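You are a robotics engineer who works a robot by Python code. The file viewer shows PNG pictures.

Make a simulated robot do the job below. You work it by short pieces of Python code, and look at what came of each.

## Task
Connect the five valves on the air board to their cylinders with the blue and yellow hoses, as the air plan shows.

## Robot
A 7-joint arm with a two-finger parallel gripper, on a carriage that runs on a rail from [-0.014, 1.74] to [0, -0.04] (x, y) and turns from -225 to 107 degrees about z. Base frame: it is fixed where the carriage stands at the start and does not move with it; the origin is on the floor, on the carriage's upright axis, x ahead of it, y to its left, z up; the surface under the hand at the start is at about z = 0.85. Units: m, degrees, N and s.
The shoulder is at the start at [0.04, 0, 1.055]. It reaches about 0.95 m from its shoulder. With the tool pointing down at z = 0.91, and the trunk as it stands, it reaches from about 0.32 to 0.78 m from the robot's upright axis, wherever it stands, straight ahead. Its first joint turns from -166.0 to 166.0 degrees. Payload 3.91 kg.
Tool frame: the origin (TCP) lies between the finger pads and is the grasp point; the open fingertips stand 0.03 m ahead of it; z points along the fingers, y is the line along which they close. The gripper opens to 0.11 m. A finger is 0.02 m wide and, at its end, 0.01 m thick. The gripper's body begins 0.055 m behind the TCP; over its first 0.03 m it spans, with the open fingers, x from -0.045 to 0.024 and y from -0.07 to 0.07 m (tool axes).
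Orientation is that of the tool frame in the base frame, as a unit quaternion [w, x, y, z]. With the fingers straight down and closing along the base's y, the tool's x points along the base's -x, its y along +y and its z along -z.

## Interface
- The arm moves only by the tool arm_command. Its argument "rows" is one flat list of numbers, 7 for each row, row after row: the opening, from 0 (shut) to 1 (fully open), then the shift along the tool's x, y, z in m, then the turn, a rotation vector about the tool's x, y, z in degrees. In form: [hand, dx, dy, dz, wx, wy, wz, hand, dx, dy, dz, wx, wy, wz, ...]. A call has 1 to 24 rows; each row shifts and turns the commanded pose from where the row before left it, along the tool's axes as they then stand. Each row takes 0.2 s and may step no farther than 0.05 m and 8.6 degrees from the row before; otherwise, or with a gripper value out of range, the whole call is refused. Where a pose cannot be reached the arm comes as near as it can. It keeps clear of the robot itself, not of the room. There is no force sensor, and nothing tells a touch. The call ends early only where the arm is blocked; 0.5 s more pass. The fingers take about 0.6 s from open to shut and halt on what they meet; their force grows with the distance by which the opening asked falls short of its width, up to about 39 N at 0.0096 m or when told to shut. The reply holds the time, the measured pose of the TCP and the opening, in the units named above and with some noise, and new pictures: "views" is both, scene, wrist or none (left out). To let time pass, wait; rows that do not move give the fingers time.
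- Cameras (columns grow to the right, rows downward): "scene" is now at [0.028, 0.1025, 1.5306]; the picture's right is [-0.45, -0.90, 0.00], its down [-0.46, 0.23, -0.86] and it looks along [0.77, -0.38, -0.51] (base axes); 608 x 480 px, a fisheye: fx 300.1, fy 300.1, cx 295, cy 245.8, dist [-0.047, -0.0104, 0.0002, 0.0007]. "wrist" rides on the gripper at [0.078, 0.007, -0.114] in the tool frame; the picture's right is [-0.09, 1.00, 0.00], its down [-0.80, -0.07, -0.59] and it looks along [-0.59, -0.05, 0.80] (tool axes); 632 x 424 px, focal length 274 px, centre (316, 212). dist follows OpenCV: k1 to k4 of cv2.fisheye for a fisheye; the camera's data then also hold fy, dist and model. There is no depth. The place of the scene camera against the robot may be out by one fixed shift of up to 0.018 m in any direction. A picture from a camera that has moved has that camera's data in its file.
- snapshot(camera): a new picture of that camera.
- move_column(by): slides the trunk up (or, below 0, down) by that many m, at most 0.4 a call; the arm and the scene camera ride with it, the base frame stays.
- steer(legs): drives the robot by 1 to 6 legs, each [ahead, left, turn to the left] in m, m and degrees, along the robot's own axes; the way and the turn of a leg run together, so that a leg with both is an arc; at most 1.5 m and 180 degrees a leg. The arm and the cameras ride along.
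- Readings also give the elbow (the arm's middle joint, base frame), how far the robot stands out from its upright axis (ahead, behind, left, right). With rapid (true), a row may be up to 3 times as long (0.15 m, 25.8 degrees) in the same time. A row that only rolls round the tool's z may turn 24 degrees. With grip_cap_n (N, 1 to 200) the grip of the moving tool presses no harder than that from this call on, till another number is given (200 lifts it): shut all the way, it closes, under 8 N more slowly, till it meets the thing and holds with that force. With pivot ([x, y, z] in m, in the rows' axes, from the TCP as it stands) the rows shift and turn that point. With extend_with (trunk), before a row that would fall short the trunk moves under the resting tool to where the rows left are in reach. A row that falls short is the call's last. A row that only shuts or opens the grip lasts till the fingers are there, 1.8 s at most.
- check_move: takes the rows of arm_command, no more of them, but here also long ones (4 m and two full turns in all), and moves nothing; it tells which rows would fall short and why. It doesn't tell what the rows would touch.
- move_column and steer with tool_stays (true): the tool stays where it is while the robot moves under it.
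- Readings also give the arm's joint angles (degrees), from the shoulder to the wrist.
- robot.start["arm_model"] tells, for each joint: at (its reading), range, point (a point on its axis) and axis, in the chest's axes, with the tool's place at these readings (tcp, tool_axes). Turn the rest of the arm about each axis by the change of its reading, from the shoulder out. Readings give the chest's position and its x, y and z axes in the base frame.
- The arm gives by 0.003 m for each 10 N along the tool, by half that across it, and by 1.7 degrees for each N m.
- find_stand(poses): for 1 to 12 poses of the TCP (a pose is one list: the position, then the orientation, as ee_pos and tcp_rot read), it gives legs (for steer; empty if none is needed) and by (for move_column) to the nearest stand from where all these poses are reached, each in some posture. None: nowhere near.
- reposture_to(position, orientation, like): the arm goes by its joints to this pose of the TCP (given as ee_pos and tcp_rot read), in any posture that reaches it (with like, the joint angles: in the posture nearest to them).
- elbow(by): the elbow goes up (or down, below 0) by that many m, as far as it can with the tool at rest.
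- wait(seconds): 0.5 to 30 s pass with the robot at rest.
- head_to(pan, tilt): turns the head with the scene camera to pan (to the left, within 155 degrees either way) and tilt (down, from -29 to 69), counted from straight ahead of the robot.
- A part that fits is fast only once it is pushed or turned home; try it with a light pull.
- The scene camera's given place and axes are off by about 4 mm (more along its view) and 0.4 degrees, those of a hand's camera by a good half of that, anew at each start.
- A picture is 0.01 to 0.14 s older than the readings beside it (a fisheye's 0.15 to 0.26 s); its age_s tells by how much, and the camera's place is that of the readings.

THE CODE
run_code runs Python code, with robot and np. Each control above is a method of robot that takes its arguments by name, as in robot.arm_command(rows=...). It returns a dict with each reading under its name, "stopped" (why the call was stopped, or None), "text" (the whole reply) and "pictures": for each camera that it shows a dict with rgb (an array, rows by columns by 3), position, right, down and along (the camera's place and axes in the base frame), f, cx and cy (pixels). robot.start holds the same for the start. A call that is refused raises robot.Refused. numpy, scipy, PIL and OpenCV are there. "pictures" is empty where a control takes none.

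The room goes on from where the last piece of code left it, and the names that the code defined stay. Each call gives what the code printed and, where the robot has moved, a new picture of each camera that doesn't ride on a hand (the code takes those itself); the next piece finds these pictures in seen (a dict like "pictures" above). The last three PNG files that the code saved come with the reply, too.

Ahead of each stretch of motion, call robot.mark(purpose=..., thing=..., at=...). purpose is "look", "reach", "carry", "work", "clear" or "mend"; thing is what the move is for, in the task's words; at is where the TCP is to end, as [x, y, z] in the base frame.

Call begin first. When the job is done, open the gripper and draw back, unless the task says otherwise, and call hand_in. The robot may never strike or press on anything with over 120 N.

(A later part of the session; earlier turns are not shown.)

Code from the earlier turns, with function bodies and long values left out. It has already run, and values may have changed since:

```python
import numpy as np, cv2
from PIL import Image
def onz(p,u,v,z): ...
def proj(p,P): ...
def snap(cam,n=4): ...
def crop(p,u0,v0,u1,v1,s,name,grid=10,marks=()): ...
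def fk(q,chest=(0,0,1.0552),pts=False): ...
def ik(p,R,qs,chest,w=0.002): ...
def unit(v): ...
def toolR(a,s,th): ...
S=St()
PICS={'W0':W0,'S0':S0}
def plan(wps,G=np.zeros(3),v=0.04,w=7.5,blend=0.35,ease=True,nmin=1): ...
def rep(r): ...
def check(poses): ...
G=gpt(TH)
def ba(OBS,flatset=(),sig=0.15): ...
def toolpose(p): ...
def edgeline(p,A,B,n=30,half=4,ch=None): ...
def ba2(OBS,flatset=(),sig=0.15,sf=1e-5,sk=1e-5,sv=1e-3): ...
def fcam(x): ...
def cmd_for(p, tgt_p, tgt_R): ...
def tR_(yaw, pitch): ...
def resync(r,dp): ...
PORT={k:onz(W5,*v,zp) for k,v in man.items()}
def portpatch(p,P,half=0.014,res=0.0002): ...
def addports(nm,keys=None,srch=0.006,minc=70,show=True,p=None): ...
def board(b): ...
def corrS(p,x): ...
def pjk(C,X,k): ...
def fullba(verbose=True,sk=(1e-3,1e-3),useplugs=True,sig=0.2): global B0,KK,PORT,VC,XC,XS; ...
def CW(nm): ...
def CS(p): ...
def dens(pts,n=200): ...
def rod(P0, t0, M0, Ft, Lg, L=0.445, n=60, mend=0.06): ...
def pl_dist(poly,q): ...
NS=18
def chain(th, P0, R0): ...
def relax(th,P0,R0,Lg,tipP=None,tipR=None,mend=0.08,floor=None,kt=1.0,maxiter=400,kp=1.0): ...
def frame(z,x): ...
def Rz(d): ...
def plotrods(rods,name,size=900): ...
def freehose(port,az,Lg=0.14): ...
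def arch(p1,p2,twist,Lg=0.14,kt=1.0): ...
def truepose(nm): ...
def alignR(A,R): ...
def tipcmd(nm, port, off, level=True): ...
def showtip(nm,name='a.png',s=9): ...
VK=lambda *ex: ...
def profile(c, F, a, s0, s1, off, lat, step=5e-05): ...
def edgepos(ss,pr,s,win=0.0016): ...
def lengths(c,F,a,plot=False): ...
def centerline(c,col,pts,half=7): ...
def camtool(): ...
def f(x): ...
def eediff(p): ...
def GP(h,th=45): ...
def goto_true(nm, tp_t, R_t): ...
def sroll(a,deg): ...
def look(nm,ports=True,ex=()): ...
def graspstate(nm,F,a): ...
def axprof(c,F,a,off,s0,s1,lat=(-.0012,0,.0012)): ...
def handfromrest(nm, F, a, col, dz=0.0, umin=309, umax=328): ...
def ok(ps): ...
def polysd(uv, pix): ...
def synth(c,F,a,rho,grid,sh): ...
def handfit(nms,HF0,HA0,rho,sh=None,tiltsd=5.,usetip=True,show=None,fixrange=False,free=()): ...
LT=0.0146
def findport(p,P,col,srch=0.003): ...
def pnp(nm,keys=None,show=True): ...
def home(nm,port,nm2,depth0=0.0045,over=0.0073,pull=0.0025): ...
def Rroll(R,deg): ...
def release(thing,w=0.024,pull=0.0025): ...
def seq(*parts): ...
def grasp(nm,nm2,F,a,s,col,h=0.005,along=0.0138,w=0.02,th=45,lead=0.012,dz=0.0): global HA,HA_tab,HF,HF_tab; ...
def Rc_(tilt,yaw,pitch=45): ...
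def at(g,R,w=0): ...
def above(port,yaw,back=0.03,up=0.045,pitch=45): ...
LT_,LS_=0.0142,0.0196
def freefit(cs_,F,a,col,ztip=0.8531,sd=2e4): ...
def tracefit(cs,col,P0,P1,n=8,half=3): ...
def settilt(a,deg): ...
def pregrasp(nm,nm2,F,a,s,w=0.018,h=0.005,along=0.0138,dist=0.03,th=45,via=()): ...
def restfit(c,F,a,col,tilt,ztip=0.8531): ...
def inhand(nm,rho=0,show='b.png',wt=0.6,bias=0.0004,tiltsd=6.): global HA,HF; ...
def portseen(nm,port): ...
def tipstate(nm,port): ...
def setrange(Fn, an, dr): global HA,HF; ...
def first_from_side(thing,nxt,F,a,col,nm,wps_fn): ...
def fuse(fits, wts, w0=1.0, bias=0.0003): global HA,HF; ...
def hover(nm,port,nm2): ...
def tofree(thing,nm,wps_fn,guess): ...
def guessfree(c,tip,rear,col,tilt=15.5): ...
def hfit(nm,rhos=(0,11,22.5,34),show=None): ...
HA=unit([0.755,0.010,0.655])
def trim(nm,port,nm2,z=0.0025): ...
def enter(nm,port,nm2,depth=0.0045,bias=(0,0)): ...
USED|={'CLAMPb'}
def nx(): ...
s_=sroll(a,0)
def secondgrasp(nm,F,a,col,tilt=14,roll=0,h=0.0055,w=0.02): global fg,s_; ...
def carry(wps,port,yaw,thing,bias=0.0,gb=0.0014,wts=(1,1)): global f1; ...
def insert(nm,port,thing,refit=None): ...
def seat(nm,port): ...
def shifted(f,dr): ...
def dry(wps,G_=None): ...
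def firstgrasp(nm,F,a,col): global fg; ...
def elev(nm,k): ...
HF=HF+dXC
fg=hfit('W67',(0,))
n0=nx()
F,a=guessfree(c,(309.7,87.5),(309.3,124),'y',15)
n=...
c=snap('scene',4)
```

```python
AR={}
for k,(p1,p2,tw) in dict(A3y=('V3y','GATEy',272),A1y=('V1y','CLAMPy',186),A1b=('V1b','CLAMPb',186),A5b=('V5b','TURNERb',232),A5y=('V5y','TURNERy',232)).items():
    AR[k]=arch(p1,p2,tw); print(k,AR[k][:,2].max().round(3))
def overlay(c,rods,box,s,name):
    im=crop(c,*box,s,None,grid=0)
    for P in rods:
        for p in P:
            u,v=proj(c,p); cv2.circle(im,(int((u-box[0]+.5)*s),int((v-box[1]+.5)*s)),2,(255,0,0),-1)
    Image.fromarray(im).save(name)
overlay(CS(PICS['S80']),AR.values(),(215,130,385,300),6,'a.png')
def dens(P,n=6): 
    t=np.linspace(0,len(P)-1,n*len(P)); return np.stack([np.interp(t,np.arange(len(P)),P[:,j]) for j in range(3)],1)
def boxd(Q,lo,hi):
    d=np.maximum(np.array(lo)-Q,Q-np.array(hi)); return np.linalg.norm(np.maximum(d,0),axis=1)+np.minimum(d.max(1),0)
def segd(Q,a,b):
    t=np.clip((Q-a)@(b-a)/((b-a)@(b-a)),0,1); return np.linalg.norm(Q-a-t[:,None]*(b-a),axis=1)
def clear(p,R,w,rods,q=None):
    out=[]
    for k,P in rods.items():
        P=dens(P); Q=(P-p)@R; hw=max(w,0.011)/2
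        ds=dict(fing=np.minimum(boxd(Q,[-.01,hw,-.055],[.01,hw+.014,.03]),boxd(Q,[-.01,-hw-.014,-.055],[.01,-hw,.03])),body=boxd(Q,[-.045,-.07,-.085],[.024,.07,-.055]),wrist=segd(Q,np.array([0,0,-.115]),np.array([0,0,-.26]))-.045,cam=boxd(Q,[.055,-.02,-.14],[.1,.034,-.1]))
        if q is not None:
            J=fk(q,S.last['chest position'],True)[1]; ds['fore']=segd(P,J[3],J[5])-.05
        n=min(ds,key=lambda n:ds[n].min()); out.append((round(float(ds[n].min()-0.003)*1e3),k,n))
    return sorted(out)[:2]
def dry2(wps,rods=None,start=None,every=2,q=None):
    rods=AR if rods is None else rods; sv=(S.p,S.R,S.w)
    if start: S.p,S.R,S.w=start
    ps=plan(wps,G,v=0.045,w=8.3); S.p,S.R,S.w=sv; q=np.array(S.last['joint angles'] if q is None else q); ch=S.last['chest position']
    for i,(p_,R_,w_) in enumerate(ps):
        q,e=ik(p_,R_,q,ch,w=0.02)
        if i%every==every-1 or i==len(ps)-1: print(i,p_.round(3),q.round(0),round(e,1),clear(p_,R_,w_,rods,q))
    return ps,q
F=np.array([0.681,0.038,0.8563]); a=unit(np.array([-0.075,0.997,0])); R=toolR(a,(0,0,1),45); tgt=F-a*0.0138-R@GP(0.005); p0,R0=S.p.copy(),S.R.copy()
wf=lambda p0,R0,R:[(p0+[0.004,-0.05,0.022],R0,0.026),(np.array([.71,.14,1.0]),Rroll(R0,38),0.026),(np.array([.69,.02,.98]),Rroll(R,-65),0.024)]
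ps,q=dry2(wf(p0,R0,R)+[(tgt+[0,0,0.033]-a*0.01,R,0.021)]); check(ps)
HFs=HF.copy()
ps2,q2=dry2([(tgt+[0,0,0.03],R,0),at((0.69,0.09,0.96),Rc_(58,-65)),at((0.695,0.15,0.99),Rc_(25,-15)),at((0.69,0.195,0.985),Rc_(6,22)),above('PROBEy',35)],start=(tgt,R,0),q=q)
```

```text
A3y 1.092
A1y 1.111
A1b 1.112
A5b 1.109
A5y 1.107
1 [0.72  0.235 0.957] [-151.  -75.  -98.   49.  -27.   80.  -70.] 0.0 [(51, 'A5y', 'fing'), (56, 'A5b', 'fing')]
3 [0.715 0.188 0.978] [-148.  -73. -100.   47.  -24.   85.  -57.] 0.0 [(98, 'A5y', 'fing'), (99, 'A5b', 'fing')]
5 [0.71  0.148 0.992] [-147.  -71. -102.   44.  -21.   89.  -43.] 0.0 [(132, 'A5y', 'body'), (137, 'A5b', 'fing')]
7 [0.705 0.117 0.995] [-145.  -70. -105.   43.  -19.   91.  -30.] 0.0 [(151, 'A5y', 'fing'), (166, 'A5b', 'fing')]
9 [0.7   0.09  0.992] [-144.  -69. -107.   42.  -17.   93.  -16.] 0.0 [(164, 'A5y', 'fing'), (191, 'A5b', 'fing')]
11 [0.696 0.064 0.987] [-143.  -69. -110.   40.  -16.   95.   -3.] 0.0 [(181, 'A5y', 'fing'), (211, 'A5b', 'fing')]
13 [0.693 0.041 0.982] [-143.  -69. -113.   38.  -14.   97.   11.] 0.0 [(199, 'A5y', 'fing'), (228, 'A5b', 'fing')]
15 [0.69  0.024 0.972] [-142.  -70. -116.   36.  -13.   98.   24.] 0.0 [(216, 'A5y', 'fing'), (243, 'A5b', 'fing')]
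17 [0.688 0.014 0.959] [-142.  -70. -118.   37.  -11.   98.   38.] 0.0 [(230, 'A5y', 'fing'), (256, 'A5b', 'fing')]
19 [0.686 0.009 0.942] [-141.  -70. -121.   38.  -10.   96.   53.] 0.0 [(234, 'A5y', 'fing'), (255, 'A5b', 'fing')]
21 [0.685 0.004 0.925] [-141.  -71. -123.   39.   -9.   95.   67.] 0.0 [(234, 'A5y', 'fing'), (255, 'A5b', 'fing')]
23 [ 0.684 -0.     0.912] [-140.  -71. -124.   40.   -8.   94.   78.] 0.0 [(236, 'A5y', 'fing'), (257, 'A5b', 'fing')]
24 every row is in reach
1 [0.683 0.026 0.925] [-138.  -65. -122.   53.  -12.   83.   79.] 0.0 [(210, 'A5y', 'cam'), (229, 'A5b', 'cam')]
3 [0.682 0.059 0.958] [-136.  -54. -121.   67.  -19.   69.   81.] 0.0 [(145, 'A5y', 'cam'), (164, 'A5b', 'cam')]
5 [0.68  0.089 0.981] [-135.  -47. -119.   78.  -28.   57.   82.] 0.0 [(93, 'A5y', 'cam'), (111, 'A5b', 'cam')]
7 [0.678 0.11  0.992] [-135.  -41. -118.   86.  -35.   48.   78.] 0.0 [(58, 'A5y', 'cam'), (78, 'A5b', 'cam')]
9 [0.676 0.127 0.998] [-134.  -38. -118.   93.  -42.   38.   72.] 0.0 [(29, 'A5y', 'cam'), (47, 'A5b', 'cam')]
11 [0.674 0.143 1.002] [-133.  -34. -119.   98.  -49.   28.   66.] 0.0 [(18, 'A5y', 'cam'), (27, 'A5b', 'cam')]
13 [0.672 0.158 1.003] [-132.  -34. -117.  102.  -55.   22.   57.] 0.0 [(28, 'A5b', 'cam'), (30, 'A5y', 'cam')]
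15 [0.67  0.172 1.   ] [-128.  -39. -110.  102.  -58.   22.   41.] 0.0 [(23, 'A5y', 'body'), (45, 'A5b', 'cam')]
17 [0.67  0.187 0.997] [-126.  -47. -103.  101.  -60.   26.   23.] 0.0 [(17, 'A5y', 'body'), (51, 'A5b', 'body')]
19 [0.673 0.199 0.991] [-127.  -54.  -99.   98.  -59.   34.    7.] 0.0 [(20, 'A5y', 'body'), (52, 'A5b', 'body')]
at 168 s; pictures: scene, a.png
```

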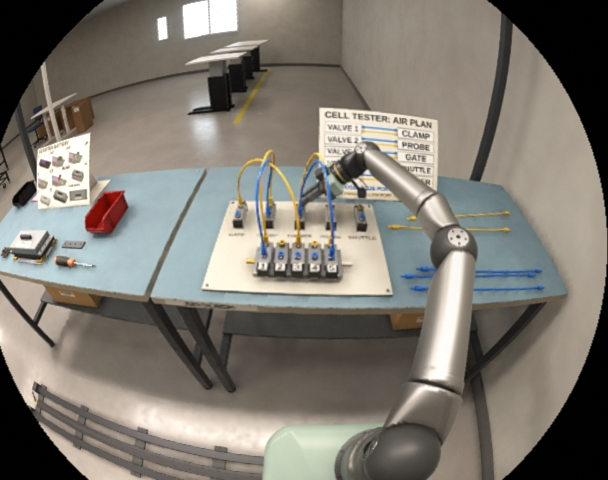

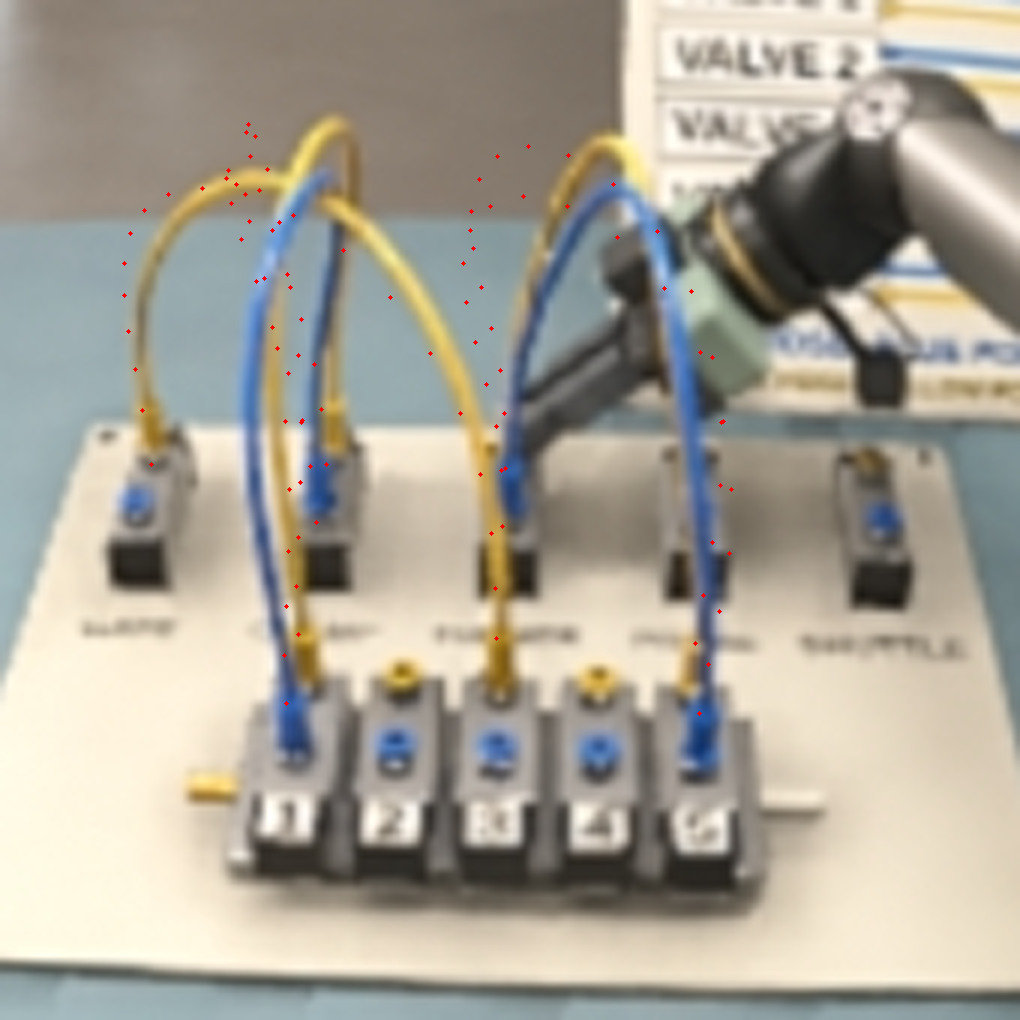

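```python
for k,(p1,p2,tw) in dict(A3y=('V3y','GATEy',272),A1y=('V1y','CLAMPy',186),A1b=('V1b','CLAMPb',186),A5b=('V5b','TURNERb',232),A5y=('V5y','TURNERy',232)).items():
    AR[k]=arch(p1,p2,-tw); print(k,AR[k][:,2].max().round(3))
overlay(CS(PICS['S80']),AR.values(),(215,130,385,300),6,'a.png')
ps2,q2=dry2([(tgt+[0,0,0.03],R,0),at((0.695,0.075,0.95),Rc_(58,-65)),at((0.705,0.125,0.98),Rc_(25,-12)),at((0.70,0.18,0.98),Rc_(6,28)),above('PROBEy',40)],start=(tgt,R,0),q=q)
for yaw in (30,40,50):
    R_=tR_(yaw,45); print(yaw,clear(PORT['PROBEy']-R_@HF,R_,0,AR))
R_=tR_(0,45); print('V2y',clear(PORT['V2y']-R_@HF,R_,0,AR))
```

```text
A3y 1.092
A1y 1.111
A1b 1.112
A5b 1.109
A5y 1.107
1 [0.684 0.023 0.922] [-138.  -66. -122.   52.  -12.   84.   78.] 0.0 [(220, 'A5y', 'fing'), (232, 'A5b', 'cam')]
3 [0.685 0.049 0.95 ] [-136.  -55. -122.   66.  -18.   70.   79.] 0.0 [(166, 'A5y', 'cam'), (174, 'A5b', 'cam')]
5 [0.685 0.072 0.971] [-136.  -47. -122.   76.  -25.   57.   78.] 0.0 [(115, 'A5y', 'cam'), (122, 'A5b', 'cam')]
7 [0.684 0.089 0.981] [-135.  -42. -122.   84.  -31.   47.   74.] 0.0 [(83, 'A5y', 'cam'), (91, 'A5b', 'cam')]
9 [0.683 0.103 0.987] [-134.  -39. -121.   91.  -37.   37.   66.] 0.0 [(66, 'A5y', 'cam'), (75, 'A5b', 'cam')]
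11 [0.683 0.115 0.991] [-132.  -37. -120.   96.  -44.   28.   60.] 0.0 [(58, 'A5y', 'cam'), (69, 'A5b', 'cam')]
13 [0.682 0.129 0.994] [-130.  -37. -118.  100.  -49.   21.   50.] 0.0 [(63, 'A5y', 'cam'), (73, 'A5b', 'cam')]
15 [0.681 0.145 0.993] [-126.  -42. -111.  100.  -53.   21.   36.] 0.0 [(66, 'A5y', 'body'), (79, 'A5b', 'body')]
17 [0.68  0.162 0.993] [-125.  -50. -103.   99.  -56.   26.   18.] 0.0 [(56, 'A5y', 'body'), (59, 'A5b', 'body')]
19 [0.677 0.187 0.992] [-126.  -56.  -97.   96.  -56.   34.    1.] 0.0 [(33, 'A5y', 'body'), (41, 'A5b', 'body')]
20 [0.676 0.196 0.991] [-127.  -57.  -96.   95.  -56.   37.   -3.] 0.0 [(27, 'A5y', 'body'), (36, 'A5b', 'body')]
30 [(26, 'A5b', 'body'), (48, 'A5y', 'body')]
40 [(39, 'A5b', 'body'), (50, 'A5y', 'body')]
50 [(52, 'A5b', 'body'), (63, 'A5y', 'body')]
V2y [(-11, 'A1b', 'body'), (16, 'A1y', 'fing')]
at 168 s; pictures: a.png
```

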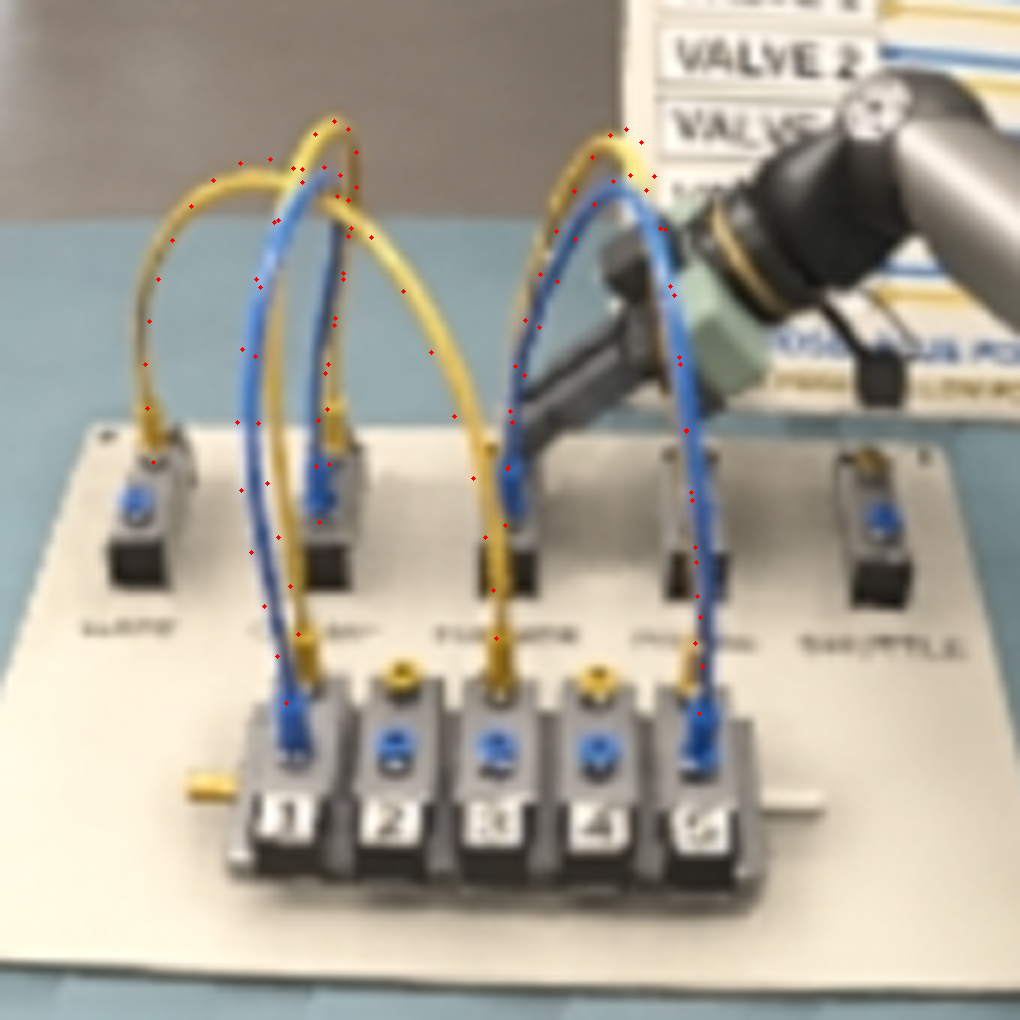

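```python
n0=nx(); F,a=first_from_side('yellow hose in the TURNER cylinder','yellow hose for valve 2',F,a,'y',n0,wf); print(n0)
```

```text
25
t 168.8 ee [0.7169, 0.2929, 0.9301] err mm [-0.1 -0.5  1.1] deg [-0.02 -0.02 -0.03] w 0.0242 q [-154.0, -76.2, -98.6, 53.8, -29.1, 73.7, -70.7] chest [-0.0016, 0.1394, 0.9658]  
t 173.9 ee [0.6856, -0.0016, 0.9118] err mm [ 1.2 -1.4  0.3] deg [ 0.26 -0.01 -0.01] w 0.0214 q [-140.4, -70.8, -125.6, 40.6, -6.4, 93.8, 77.3] chest [-0.0016, 0.1393, 0.9657]  
[0.6839 0.0381 0.8563] [-0.058  0.998 -0.   ] {'rms': 0.085, 'grow': array([0.22])}
W81
at 174 s; pictures: scene, w.png
```

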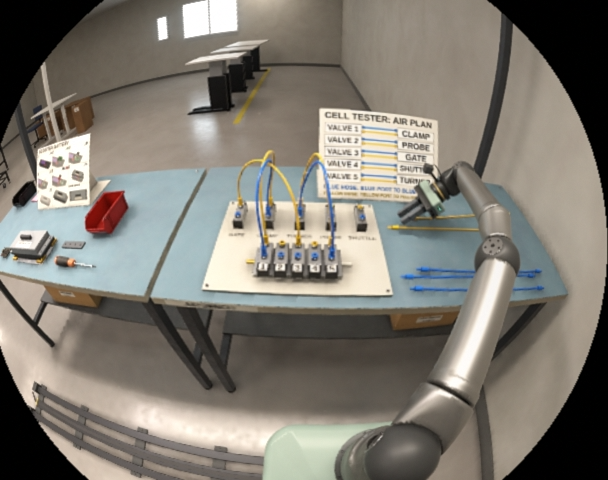

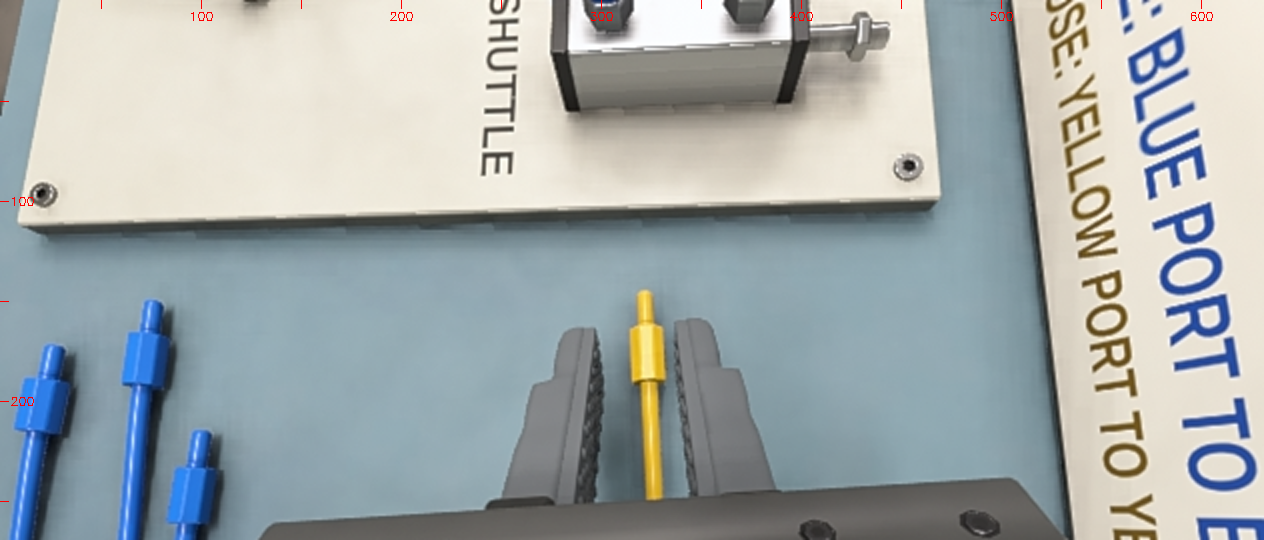

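```python
n=firstgrasp(n0,F,a,'y')
n=carry([(S.p+[0,0,0.03],S.R,0),at((0.695,0.075,0.95),Rc_(58,-65)),at((0.705,0.125,0.98),Rc_(25,-12)),at((0.70,0.18,0.98),Rc_(6,26))],'PROBEy',38,'yellow hose to the PROBE cylinder',bias=-0.0005,gb=0)
```

```text
t 175.6 ee [0.6847, 0.0115, 0.8801] err mm [-0.2 -0.6  1.1] deg [ 0.31 -0.05 -0.19] w 0.0107 q [-139.2, -71.7, -125.6, 45.9, -6.9, 88.1, 77.4] chest [-0.0017, 0.1393, 0.9657]  
h 4.2  along 14.6  lateral 0.8  axis [ 0.706 -0.003  0.709] corner z 0.8521
in hand [ 3.57 -1.06 36.13] [ 0.706 -0.008  0.709] {'rms': 0.096, 'grow': array([0.11])}
rho 0 [1.3] ['W82'] x [-0.52  0.02 -0.1   1.99  0.28] rms 1.30 tip range -1.00 F [ 3.82 -1.14 35.68] [ 0.73  -0.004  0.684]
21
t 180.3 ee [0.6724, 0.1959, 0.9933] err mm [-0.3  0.9  2.3] deg [ 0.01  0.01 -0.22] w 0.0107 q [-126.5, -55.7, -96.6, 96.9, -56.9, 35.6, 1.0] chest [-0.0014, 0.1394, 0.9649]  
W83 pnp [-0.26 -0.49 -0.12  0.02  0.02  0.01] {'GATEb': 0.02, 'PROBEb': 0.15, 'PROBEy': 0.12, 'SHUTTLEy': 0.01} dropped 
rho 11 [0.99] ['W83'] x [ 0.54 -0.19  0.29  1.82  0.49] rms 0.99 tip range +0.09 F [ 3.16 -0.78 36.52] [ 0.728 -0.     0.686]
fused [ 3.62 -0.95 35.78] [ 0.729 -0.002  0.685] dr -0.80
tip - port (mm) [-26.62 -17.61  47.65] axis [-0.024 -0.016 -1.   ]
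W83 elbow [0.2563, -0.0912, 1.1747]
at 180 s; pictures: scene, w.png, a.png
```

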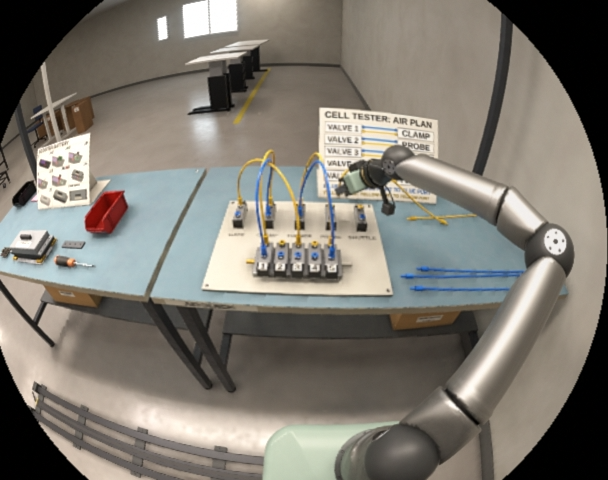

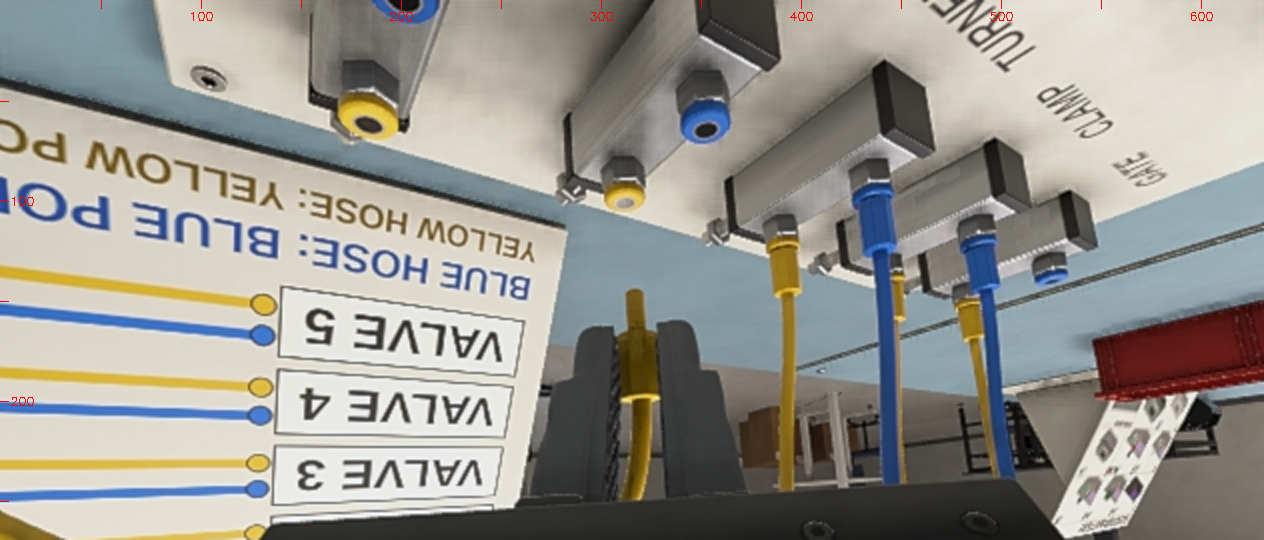

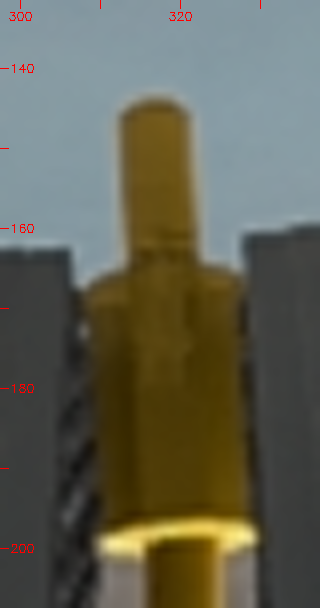

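```python
n=insert(n,'PROBEy','yellow hose into the PROBE cylinder'); print(n,USED)
```

```text
tip - port (mm) [-26.62 -17.61  47.65] axis [-0.024 -0.016 -1.   ]
t 181.6 ee [0.6985, 0.2115, 0.9499] err mm [ 0.2 -0.5  1.8] deg [0.12 0.02 0.01] w 0.0107 q [-132.0, -58.6, -102.9, 94.9, -61.2, 29.7, 2.9] chest [-0.0015, 0.1394, 0.9649]  
W84 pnp [ 0.02 -0.52 -0.01 -0.02 -0.03  0.01] {'PROBEb': 0.07, 'PROBEy': 0.1, 'SHUTTLEb': 0.22, 'SHUTTLEy': 0.06} dropped 
tip - port (mm) [ 1.11 -1.55  5.56] axis [ 0.001 -0.    -1.   ]
tip - port (mm) [ 1.11 -1.55  5.56] axis [ 0.001 -0.    -1.   ]
t 182.6 ee [0.6975, 0.2118, 0.9476] err mm [ 0.3 -1.7  2.5] deg [ 0.1  -0.1  -0.15] w 0.0107 q [-132.1, -58.5, -103.3, 95.3, -61.4, 29.2, 3.4] chest [-0.0013, 0.1394, 0.9649]  
W85 pnp [ 0.35 -1.13 -0.09  0.   -0.03  0.06] {'GATEb': 0.04, 'PROBEb': 0.08, 'PROBEy': 0.15, 'SHUTTLEb': 0.17, 'SHUTTLEy': 0.09} dropped 
tip - port (mm) [0.39 0.06 2.67] axis [ 0.002 -0.001 -1.   ]
tip - port (mm) [0.39 0.06 2.67] axis [ 0.002 -0.001 -1.   ]
tip - port (mm) [0.39 0.06 2.67] axis [ 0.002 -0.001 -1.   ]
t 183.6 ee [0.6973, 0.2118, 0.9408] err mm [ 0.5 -1.7  2.9] deg [ 0.13 -0.2  -0.16] w 0.0107 q [-132.1, -58.5, -104.1, 95.9, -62.1, 28.1, 4.0] chest [-0.0016, 0.1393, 0.965]  
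W86 pnp [ 0.38  0.03 -0.31 -0.01  0.11  0.02] {'GATEb': 0.05, 'PROBEb': 0.13, 'SHUTTLEb': 0.08, 'SHUTTLEy': 0.05} dropped 
tip - port (mm) [-0.4  -0.35 -3.14] axis [ 0.005  0.    -1.   ]
t 185.4 ee [0.6969, 0.212, 0.9298] err mm [ 0.1 -1.5 -1.6] deg [-0.13  0.09 -0.1 ] w 0.0107 q [-132.4, -58.9, -105.0, 96.1, -62.6, 27.5, 4.2] chest [-0.0011, 0.1395, 0.9646]  
W87 pnp [ 0.37 -0.55  0.36  0.    0.    0.03] {'PROBEb': 0.08, 'SHUTTLEb': 0.11, 'SHUTTLEy': 0.02} dropped 
tip - port (mm) [ -0.27  -0.31 -13.72] axis [-0.001 -0.003 -1.   ]
seat vs in-hand estimate: range +0.29 mm [-0.41  0.05  0.11]
last W87 tab->true -0.05
W87 {'V1b', 'V3y', 'CLAMPb', 'CLAMPy', 'V5b', 'GATEy', 'V1y', 'PROBEy', 'TURNERy', 'TURNERb', 'V5y'}
at 186 s; pictures: scene, b.png, a.png
```

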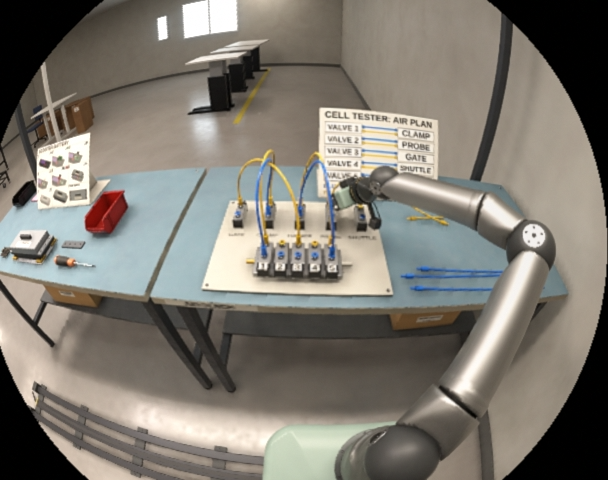

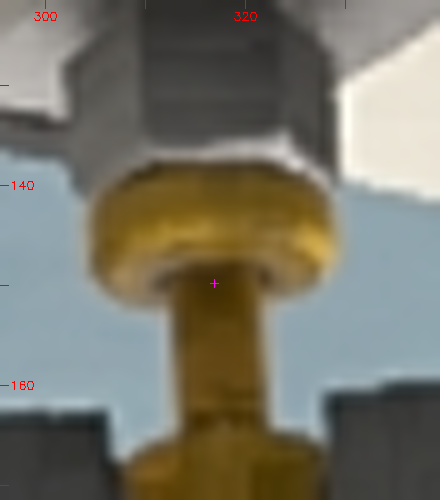

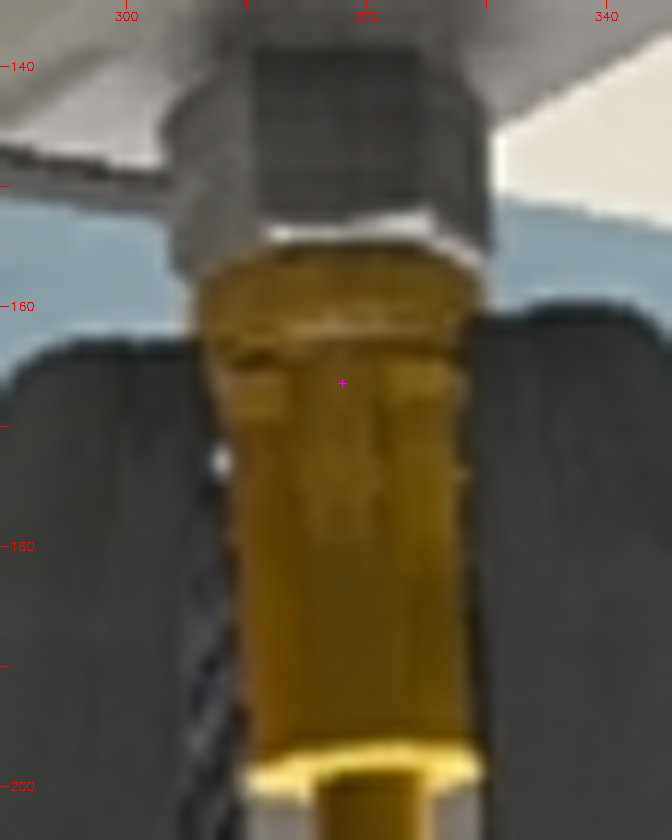

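```python
c=snap('scene',4); PICS['S87']=c; crop(c,390,190,480,250,12,'a.png'); cs=CS(c)
T=onz(cs,447,223,.856); print(T)
def tail(port,T,top=None):
    # rough tail from the port to the free end on the table
    d=T-PORT[port]; az=np.degrees(np.arctan2(d[1],d[0])); th=np.zeros((NS+1,3)); th[:,1]=np.radians(105)/(NS+1)
    th,P,Rs=relax(th,PORT[port]+[0,0,.021],Rz(az),0.14,tipP=np.r_[T[:2],.856],maxiter=600); return P
TL=tail('PROBEy',T); print(TL[::3].round(3))
p0,R0=S.p.copy(),S.R.copy()
wt=lambda p0,R0:[(p0+[-0.04,-0.032,0.03],R0,0.024),(np.array([.625,.08,1.0]),tR_(55,15),0.024),(np.array([.66,-.03,1.01]),tR_(80,-12),0.024),(np.array([T[0]-0.005,T[1]+0.07,1.0]),tR_(94,-22),0.024)]
ps,q=dry2(wt(p0,R0),dict(AR,TL=TL)); check(ps)
```

```text
[ 0.71716759 -0.17080423  0.856     ]
[[ 0.715  0.227  0.924]
 [ 0.715  0.197  0.992]
 [ 0.716  0.125  1.014]
 [ 0.716  0.053  0.99 ]
 [ 0.716 -0.01   0.946]
 [ 0.717 -0.073  0.902]
 [ 0.717 -0.141  0.868]]
1 [0.657 0.173 0.963] [-123.  -57.  -97.  100.  -57.   35.   -3.] 0.0 [(25, 'TL', 'body'), (44, 'A5y', 'body')]
3 [0.639 0.124 0.984] [-123.  -58.  -94.   91.  -50.   58.  -18.] 0.0 [(47, 'TL', 'body'), (72, 'A5y', 'body')]
5 [0.631 0.077 0.998] [-127.  -56.  -96.   80.  -49.   77.  -31.] 0.0 [(54, 'TL', 'fing'), (107, 'A5y', 'body')]
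7 [0.642 0.028 1.005] [-133.  -57. -101.   69.  -54.   90.  -47.] 0.0 [(42, 'TL', 'fing'), (152, 'A5y', 'body')]
9 [ 0.659 -0.022  1.009] [-139.  -57. -106.   58.  -63.   98.  -65.] 0.0 [(41, 'TL', 'fing'), (199, 'A5y', 'body')]
11 [ 0.7   -0.084  1.002] [-146.  -61. -113.   43.  -74.   97.  -87.] 0.0 [(61, 'TL', 'fing'), (227, 'A5b', 'fore')]
12 [ 0.712 -0.101  1.   ] [-148.  -63. -115.   38.  -77.   96.  -94.] 0.0 [(69, 'TL', 'fing'), (225, 'A5b', 'fore')]
13 every row is in reach
at 186 s; pictures: scene, a.png
```

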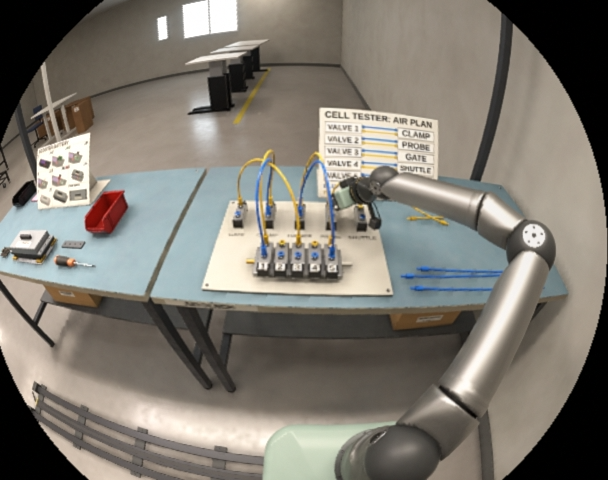

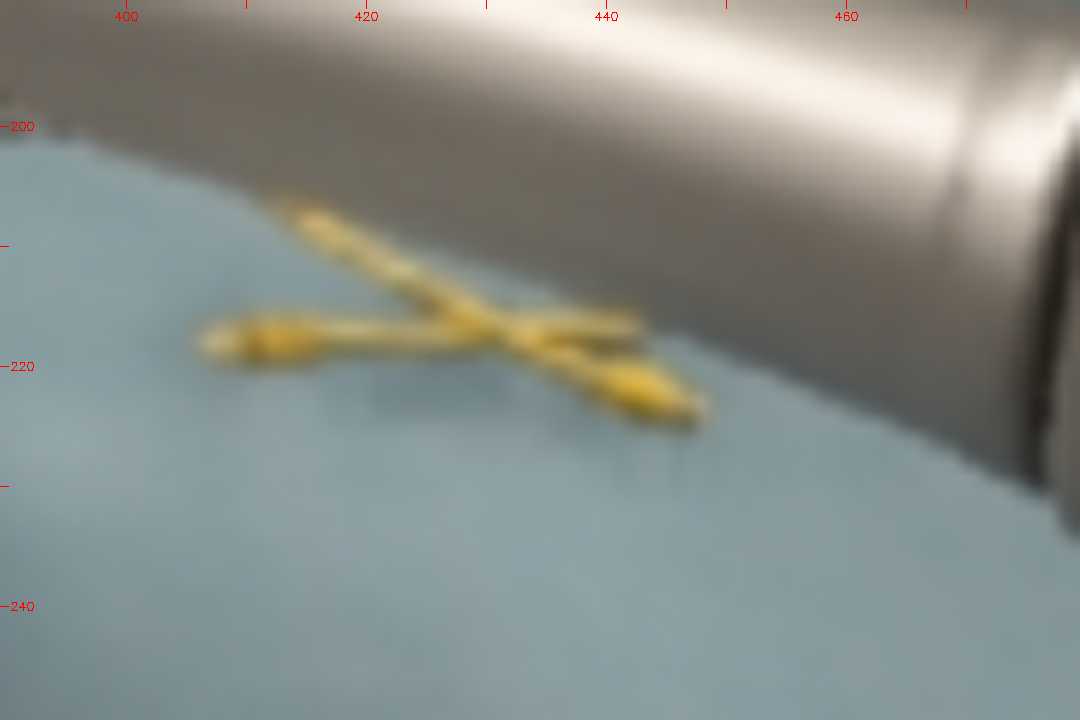

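```python
wt=lambda p0,R0:[(p0+[-0.04,-0.032,0.03],R0,0.024),(np.array([.628,.08,1.0]),tR_(55,15),0.024),(np.array([.662,-.03,1.005]),tR_(80,-14),0.024),(np.array([T[0]-0.003,T[1]+0.062,0.975]),tR_(92,-26),0.022)]
n0=nx(); c=tofree('yellow hose for valve 2',n0,wt,T+[0,0.04,0.03]); print(n0)
```

```text
16
t 186.1 ee [0.6968, 0.2116, 0.9313] err mm [ 0.  -1.9  2.4] deg [-0.06 -0.42 -0.13] w 0.0238 q [-132.4, -58.6, -105.3, 96.5, -63.0, 26.7, 4.6] chest [-0.0013, 0.1394, 0.965]  
t 189.4 ee [0.714, -0.1115, 0.9744] err mm [-0.2 -2.7 -0.6] deg [ 0.26  0.19 -0.13] w 0.0228 q [-147.6, -64.1, -116.2, 41.8, -79.9, 94.4, -89.2] chest [-0.0013, 0.1394, 0.9649]  
W88
at 189 s; pictures: scene, w.png, a.png
```

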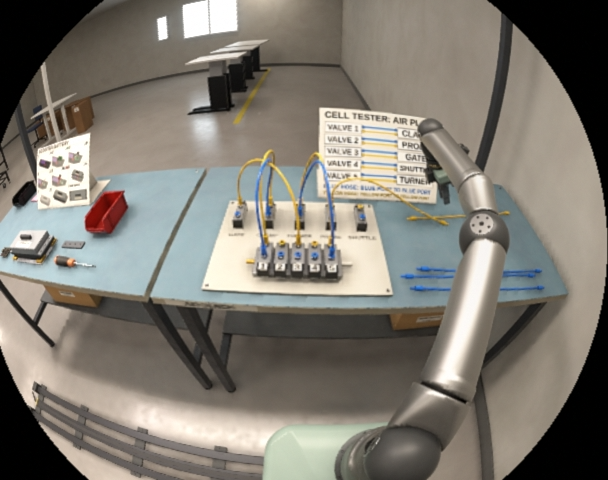

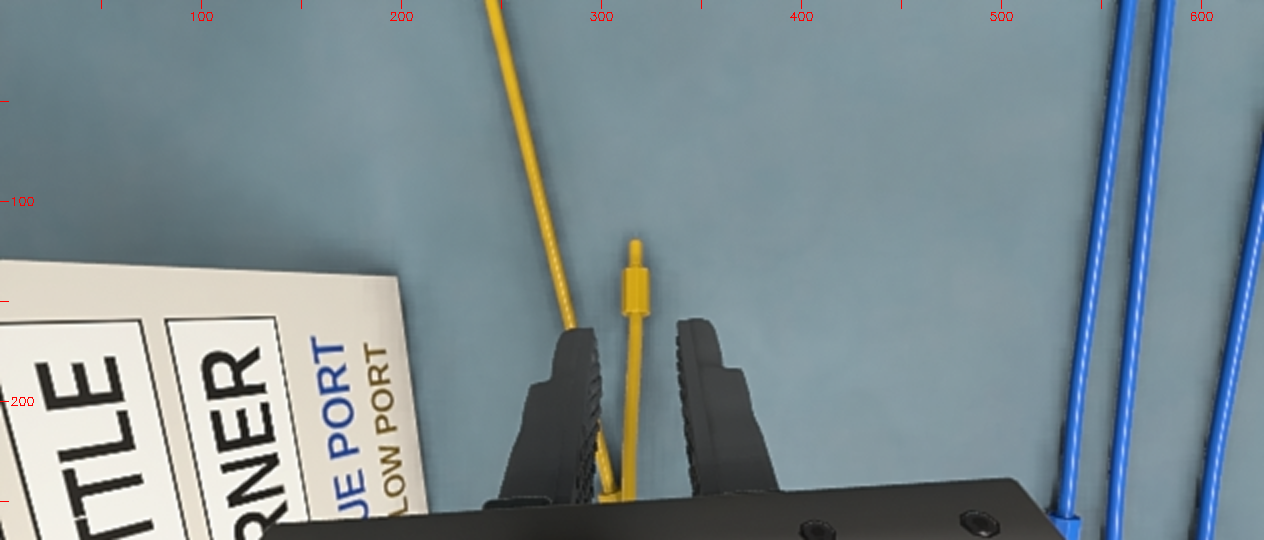

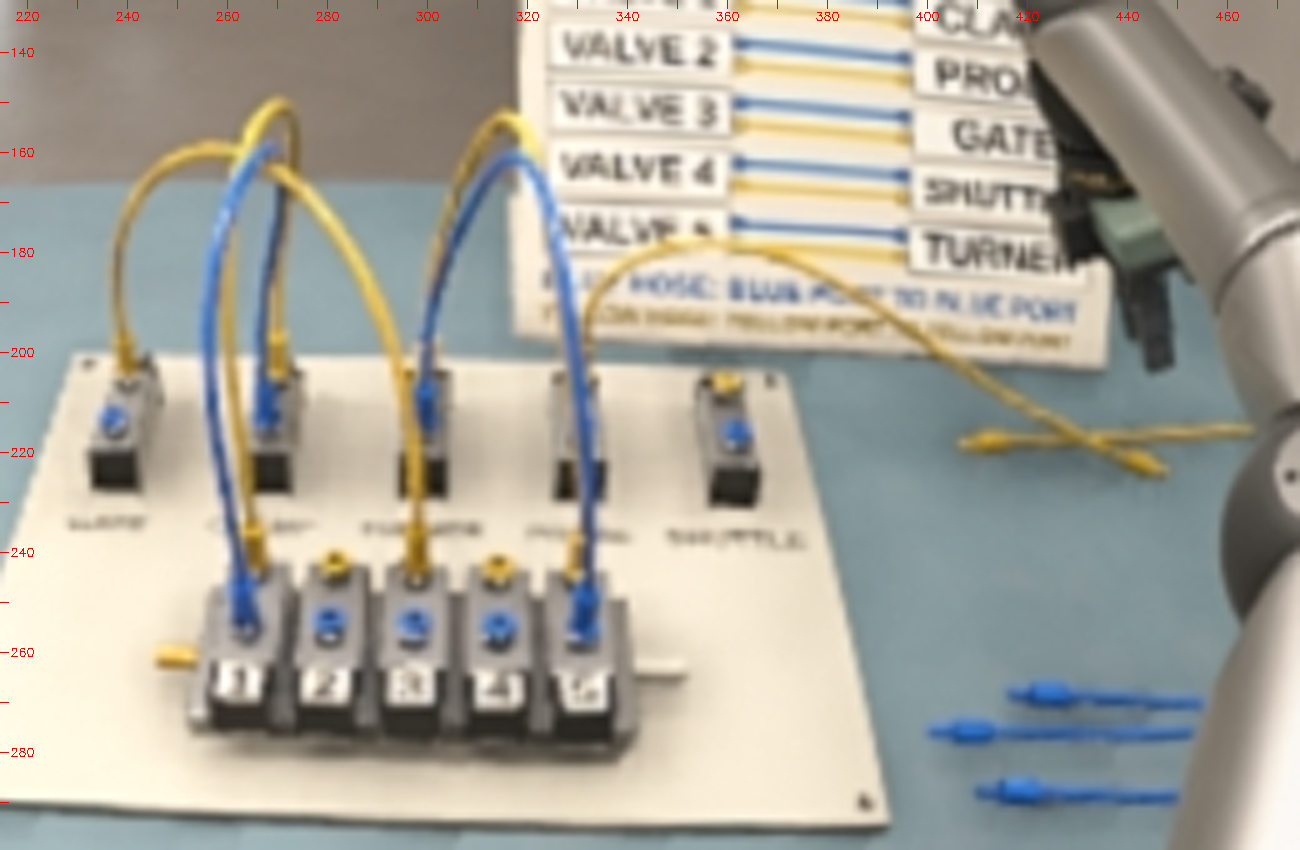

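```python
F,a=guessfree(c,(317.5,120),(317.7,158),'y',14)
Y5=np.array([onz(c,*p,.853) for p in ((246,2),(285,163),(304,243))]); print(Y5.round(4),'gap',segd((F-a*.012)[None]*[1,1,0],Y5[0]*[1,1,0],Y5[2]*[1,1,0]))
def simrod(port,ps,T,rods,HF_=np.array([.0036,-.001,.0357]),HA_=unit(np.array([1,0,1.])),R0=None,th=None,pr=2):
    if th is None:
        d=T-PORT[port]; az=np.degrees(np.arctan2(d[1],d[0])); R0=Rz(az); th=np.zeros((NS+1,3)); th[:,1]=np.radians(105)/(NS+1)
    out=[]
    for i,(p_,R_,w_) in enumerate(ps):
        a_=R_@HA_; s=R_@np.array([HA_[2],0,-HA_[0]]); s=unit(s-a_*(s@a_))
        th,P,Rs=relax(th,PORT[port]+[0,0,.021],R0,0.14,tipP=p_+R_@(HF_+HA_*.012),tipR=np.array([-s,np.cross(a_,-s),a_]).T,maxiter=250); out.append(P)
        if i%pr==pr-1 or i==len(ps)-1:
            D=dens(P); res=[]
            for k,Q in rods.items():
                Q=dens(Q); dd=np.linalg.norm(D[:,None]-Q[None],axis=2); j,l=np.unravel_index(dd.argmin(),dd.shape); res.append((round(dd.min()*1e3),k,(D[j]-Q[l]).round(3).tolist()))
            print(i,'tip',P[-1].round(3),'chord %.2f'%np.linalg.norm(P[-1]-P[0]),'top %.3f'%P[:,2].max(),'grip',clear(p_,R_,0,{'self':P[:-3]})[0][::2],sorted(res)[:2])
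    return out
for yaw in (-20,-10,0,10,20):
  for pt in (45,):
    R_=tR_(yaw,pt); print('V2y',yaw,pt,clear(PORT['V2y']-R_@HF,R_,0,AR))
Rg=toolR(a,sroll(a,0),45); pg=F-a*0.0138-Rg@GP(0.0055)
wc=[(pg+sroll(a,0)*0.03,Rg,0),at((0.68,-0.09,0.99),tR_(85,-12)),at((0.60,0.03,1.10),tR_(60,15)),at((0.52,0.17,1.16),tR_(30,35)),at((0.475,0.29,1.13),tR_(8,45)),at((0.47,0.35,1.03),tR_(0,45)),above('V2y',0)]
ps,q=dry2(wc,start=(pg,Rg,0))
rs=simrod('PROBEy',ps,T,AR)
plotrods([(P,(200,200,200)) for P in rs[::2]]+[(P,(0,80,255) if k[-1]=='b' else (230,190,0)) for k,P in AR.items()]+[(rs[-1],(255,0,0))],'a.png')
```

```text
[ 0.7159 -0.156   0.8565] [-0.037 -0.97  -0.242] {'rms': 0.072, 'grow': array([0.09])}
[[ 0.7715 -0.2688  0.853 ]
 [ 0.7475 -0.1329  0.853 ]
 [ 0.734  -0.0545  0.853 ]] gap [0.03287089]
V2y -20 45 [(-17, 'A1b', 'body'), (11, 'A1y', 'body')]
V2y -10 45 [(-16, 'A1b', 'body'), (16, 'A1y', 'fing')]
V2y 0 45 [(-10, 'A1b', 'body'), (17, 'A1y', 'fing')]
V2y 10 45 [(-4, 'A1b', 'body'), (17, 'A1y', 'fing')]
V2y 20 45 [(5, 'A1b', 'body'), (16, 'A3y', 'fing')]
1 [ 0.705 -0.125  0.946] [-145.  -65. -117.   45.  -79.   93.  -84.] 0.0 [(236, 'A5b', 'fore'), (237, 'A5y', 'fore')]
3 [ 0.675 -0.084  1.019] [-142.  -60. -109.   45.  -67.  100.  -80.] 0.0 [(258, 'A5b', 'fore'), (262, 'A5y', 'fore')]
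5 [ 0.637 -0.035  1.072] [-134.  -54. -102.   55.  -52.   99.  -64.] 0.0 [(224, 'A5y', 'body'), (226, 'A5b', 'body')]
7 [0.597 0.017 1.116] [-123.  -48.  -93.   68.  -41.   92.  -45.] 0.0 [(190, 'A5b', 'body'), (195, 'A5y', 'body')]
9 [0.555 0.078 1.147] [-110.  -42.  -83.   84.  -33.   77.  -27.] 0.0 [(146, 'A5b', 'fing'), (148, 'A5y', 'fing')]
11 [0.514 0.144 1.168] [-96. -35. -70.  99. -30.  62.  -7.] 0.0 [(95, 'A5b', 'fing'), (111, 'A5y', 'fing')]
13 [0.478 0.222 1.161] [-81. -26. -52. 112. -34.  47.  20.] 0.0 [(66, 'A5b', 'fing'), (94, 'A5y', 'fing')]
15 [0.453 0.297 1.124] [-71. -17. -35. 121. -47.  40.  55.] 0.0 [(61, 'A5b', 'fing'), (94, 'A5y', 'fing')]
17 [0.452 0.345 1.05 ] [-70.  -5. -31. 125. -57.  34.  79.] 0.0 [(43, 'A1b', 'fing'), (72, 'A3y', 'fing')]
19 [0.492 0.354 0.999] [-67.   6. -34. 124. -60.  23.  85.] 0.0 [(19, 'A1b', 'fing'), (28, 'A3y', 'fing')]
1 tip [ 0.704 -0.155  0.911] chord 0.38 top 1.046 grip (18, 'body') [(84, 'A5y', [-0.003, -0.081, -0.022]), (94, 'A5b', [0.042, -0.081, -0.021])]
3 tip [ 0.673 -0.105  0.977] chord 0.34 top 1.098 grip (23, 'body') [(73, 'A5y', [0.003, -0.07, -0.019]), (84, 'A5b', [0.042, -0.07, -0.02])]
5 tip [ 0.635 -0.046  1.027] chord 0.30 top 1.139 grip (32, 'body') [(57, 'A5y', [0.011, -0.054, -0.012]), (75, 'A5b', [0.047, -0.058, -0.006])]
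7 tip [0.597 0.014 1.07 ] chord 0.28 top 1.172 grip (39, 'fing') [(45, 'A5y', [0.014, -0.043, -0.003]), (68, 'A5b', [0.049, -0.047, 0.002])]
9 tip [0.561 0.081 1.101] chord 0.28 top 1.197 grip (42, 'fing') [(35, 'A5y', [0.016, -0.031, 0.002]), (63, 'A5b', [0.047, -0.04, 0.009])]
11 tip [0.526 0.15  1.124] chord 0.29 top 1.214 grip (44, 'fing') [(28, 'A5y', [0.017, -0.022, 0.005]), (57, 'A5b', [0.047, -0.028, 0.015])]
13 tip [0.496 0.227 1.118] chord 0.29 top 1.210 grip (45, 'fing') [(17, 'A5y', [0.007, -0.014, 0.007]), (46, 'A5b', [0.038, -0.021, 0.017])]
15 tip [0.475 0.299 1.083] chord 0.30 top 1.184 grip (45, 'fing') [(2, 'A5y', [0.001, -0.002, 0.001]), (32, 'A5b', [0.025, -0.012, 0.016])]
17 tip [0.474 0.344 1.009] chord 0.28 top 1.138 grip (42, 'fing') [(9, 'A5y', [-0.006, 0.003, -0.006]), (23, 'A5b', [0.019, 0.002, 0.014])]
19 tip [0.514 0.353 0.958] chord 0.24 top 1.122 grip (37, 'fing') [(2, 'A5y', [0.001, 0.001, 0.002]), (34, 'A5b', [0.026, 0.006, 0.021])]
at 189 s; pictures: a.png
```

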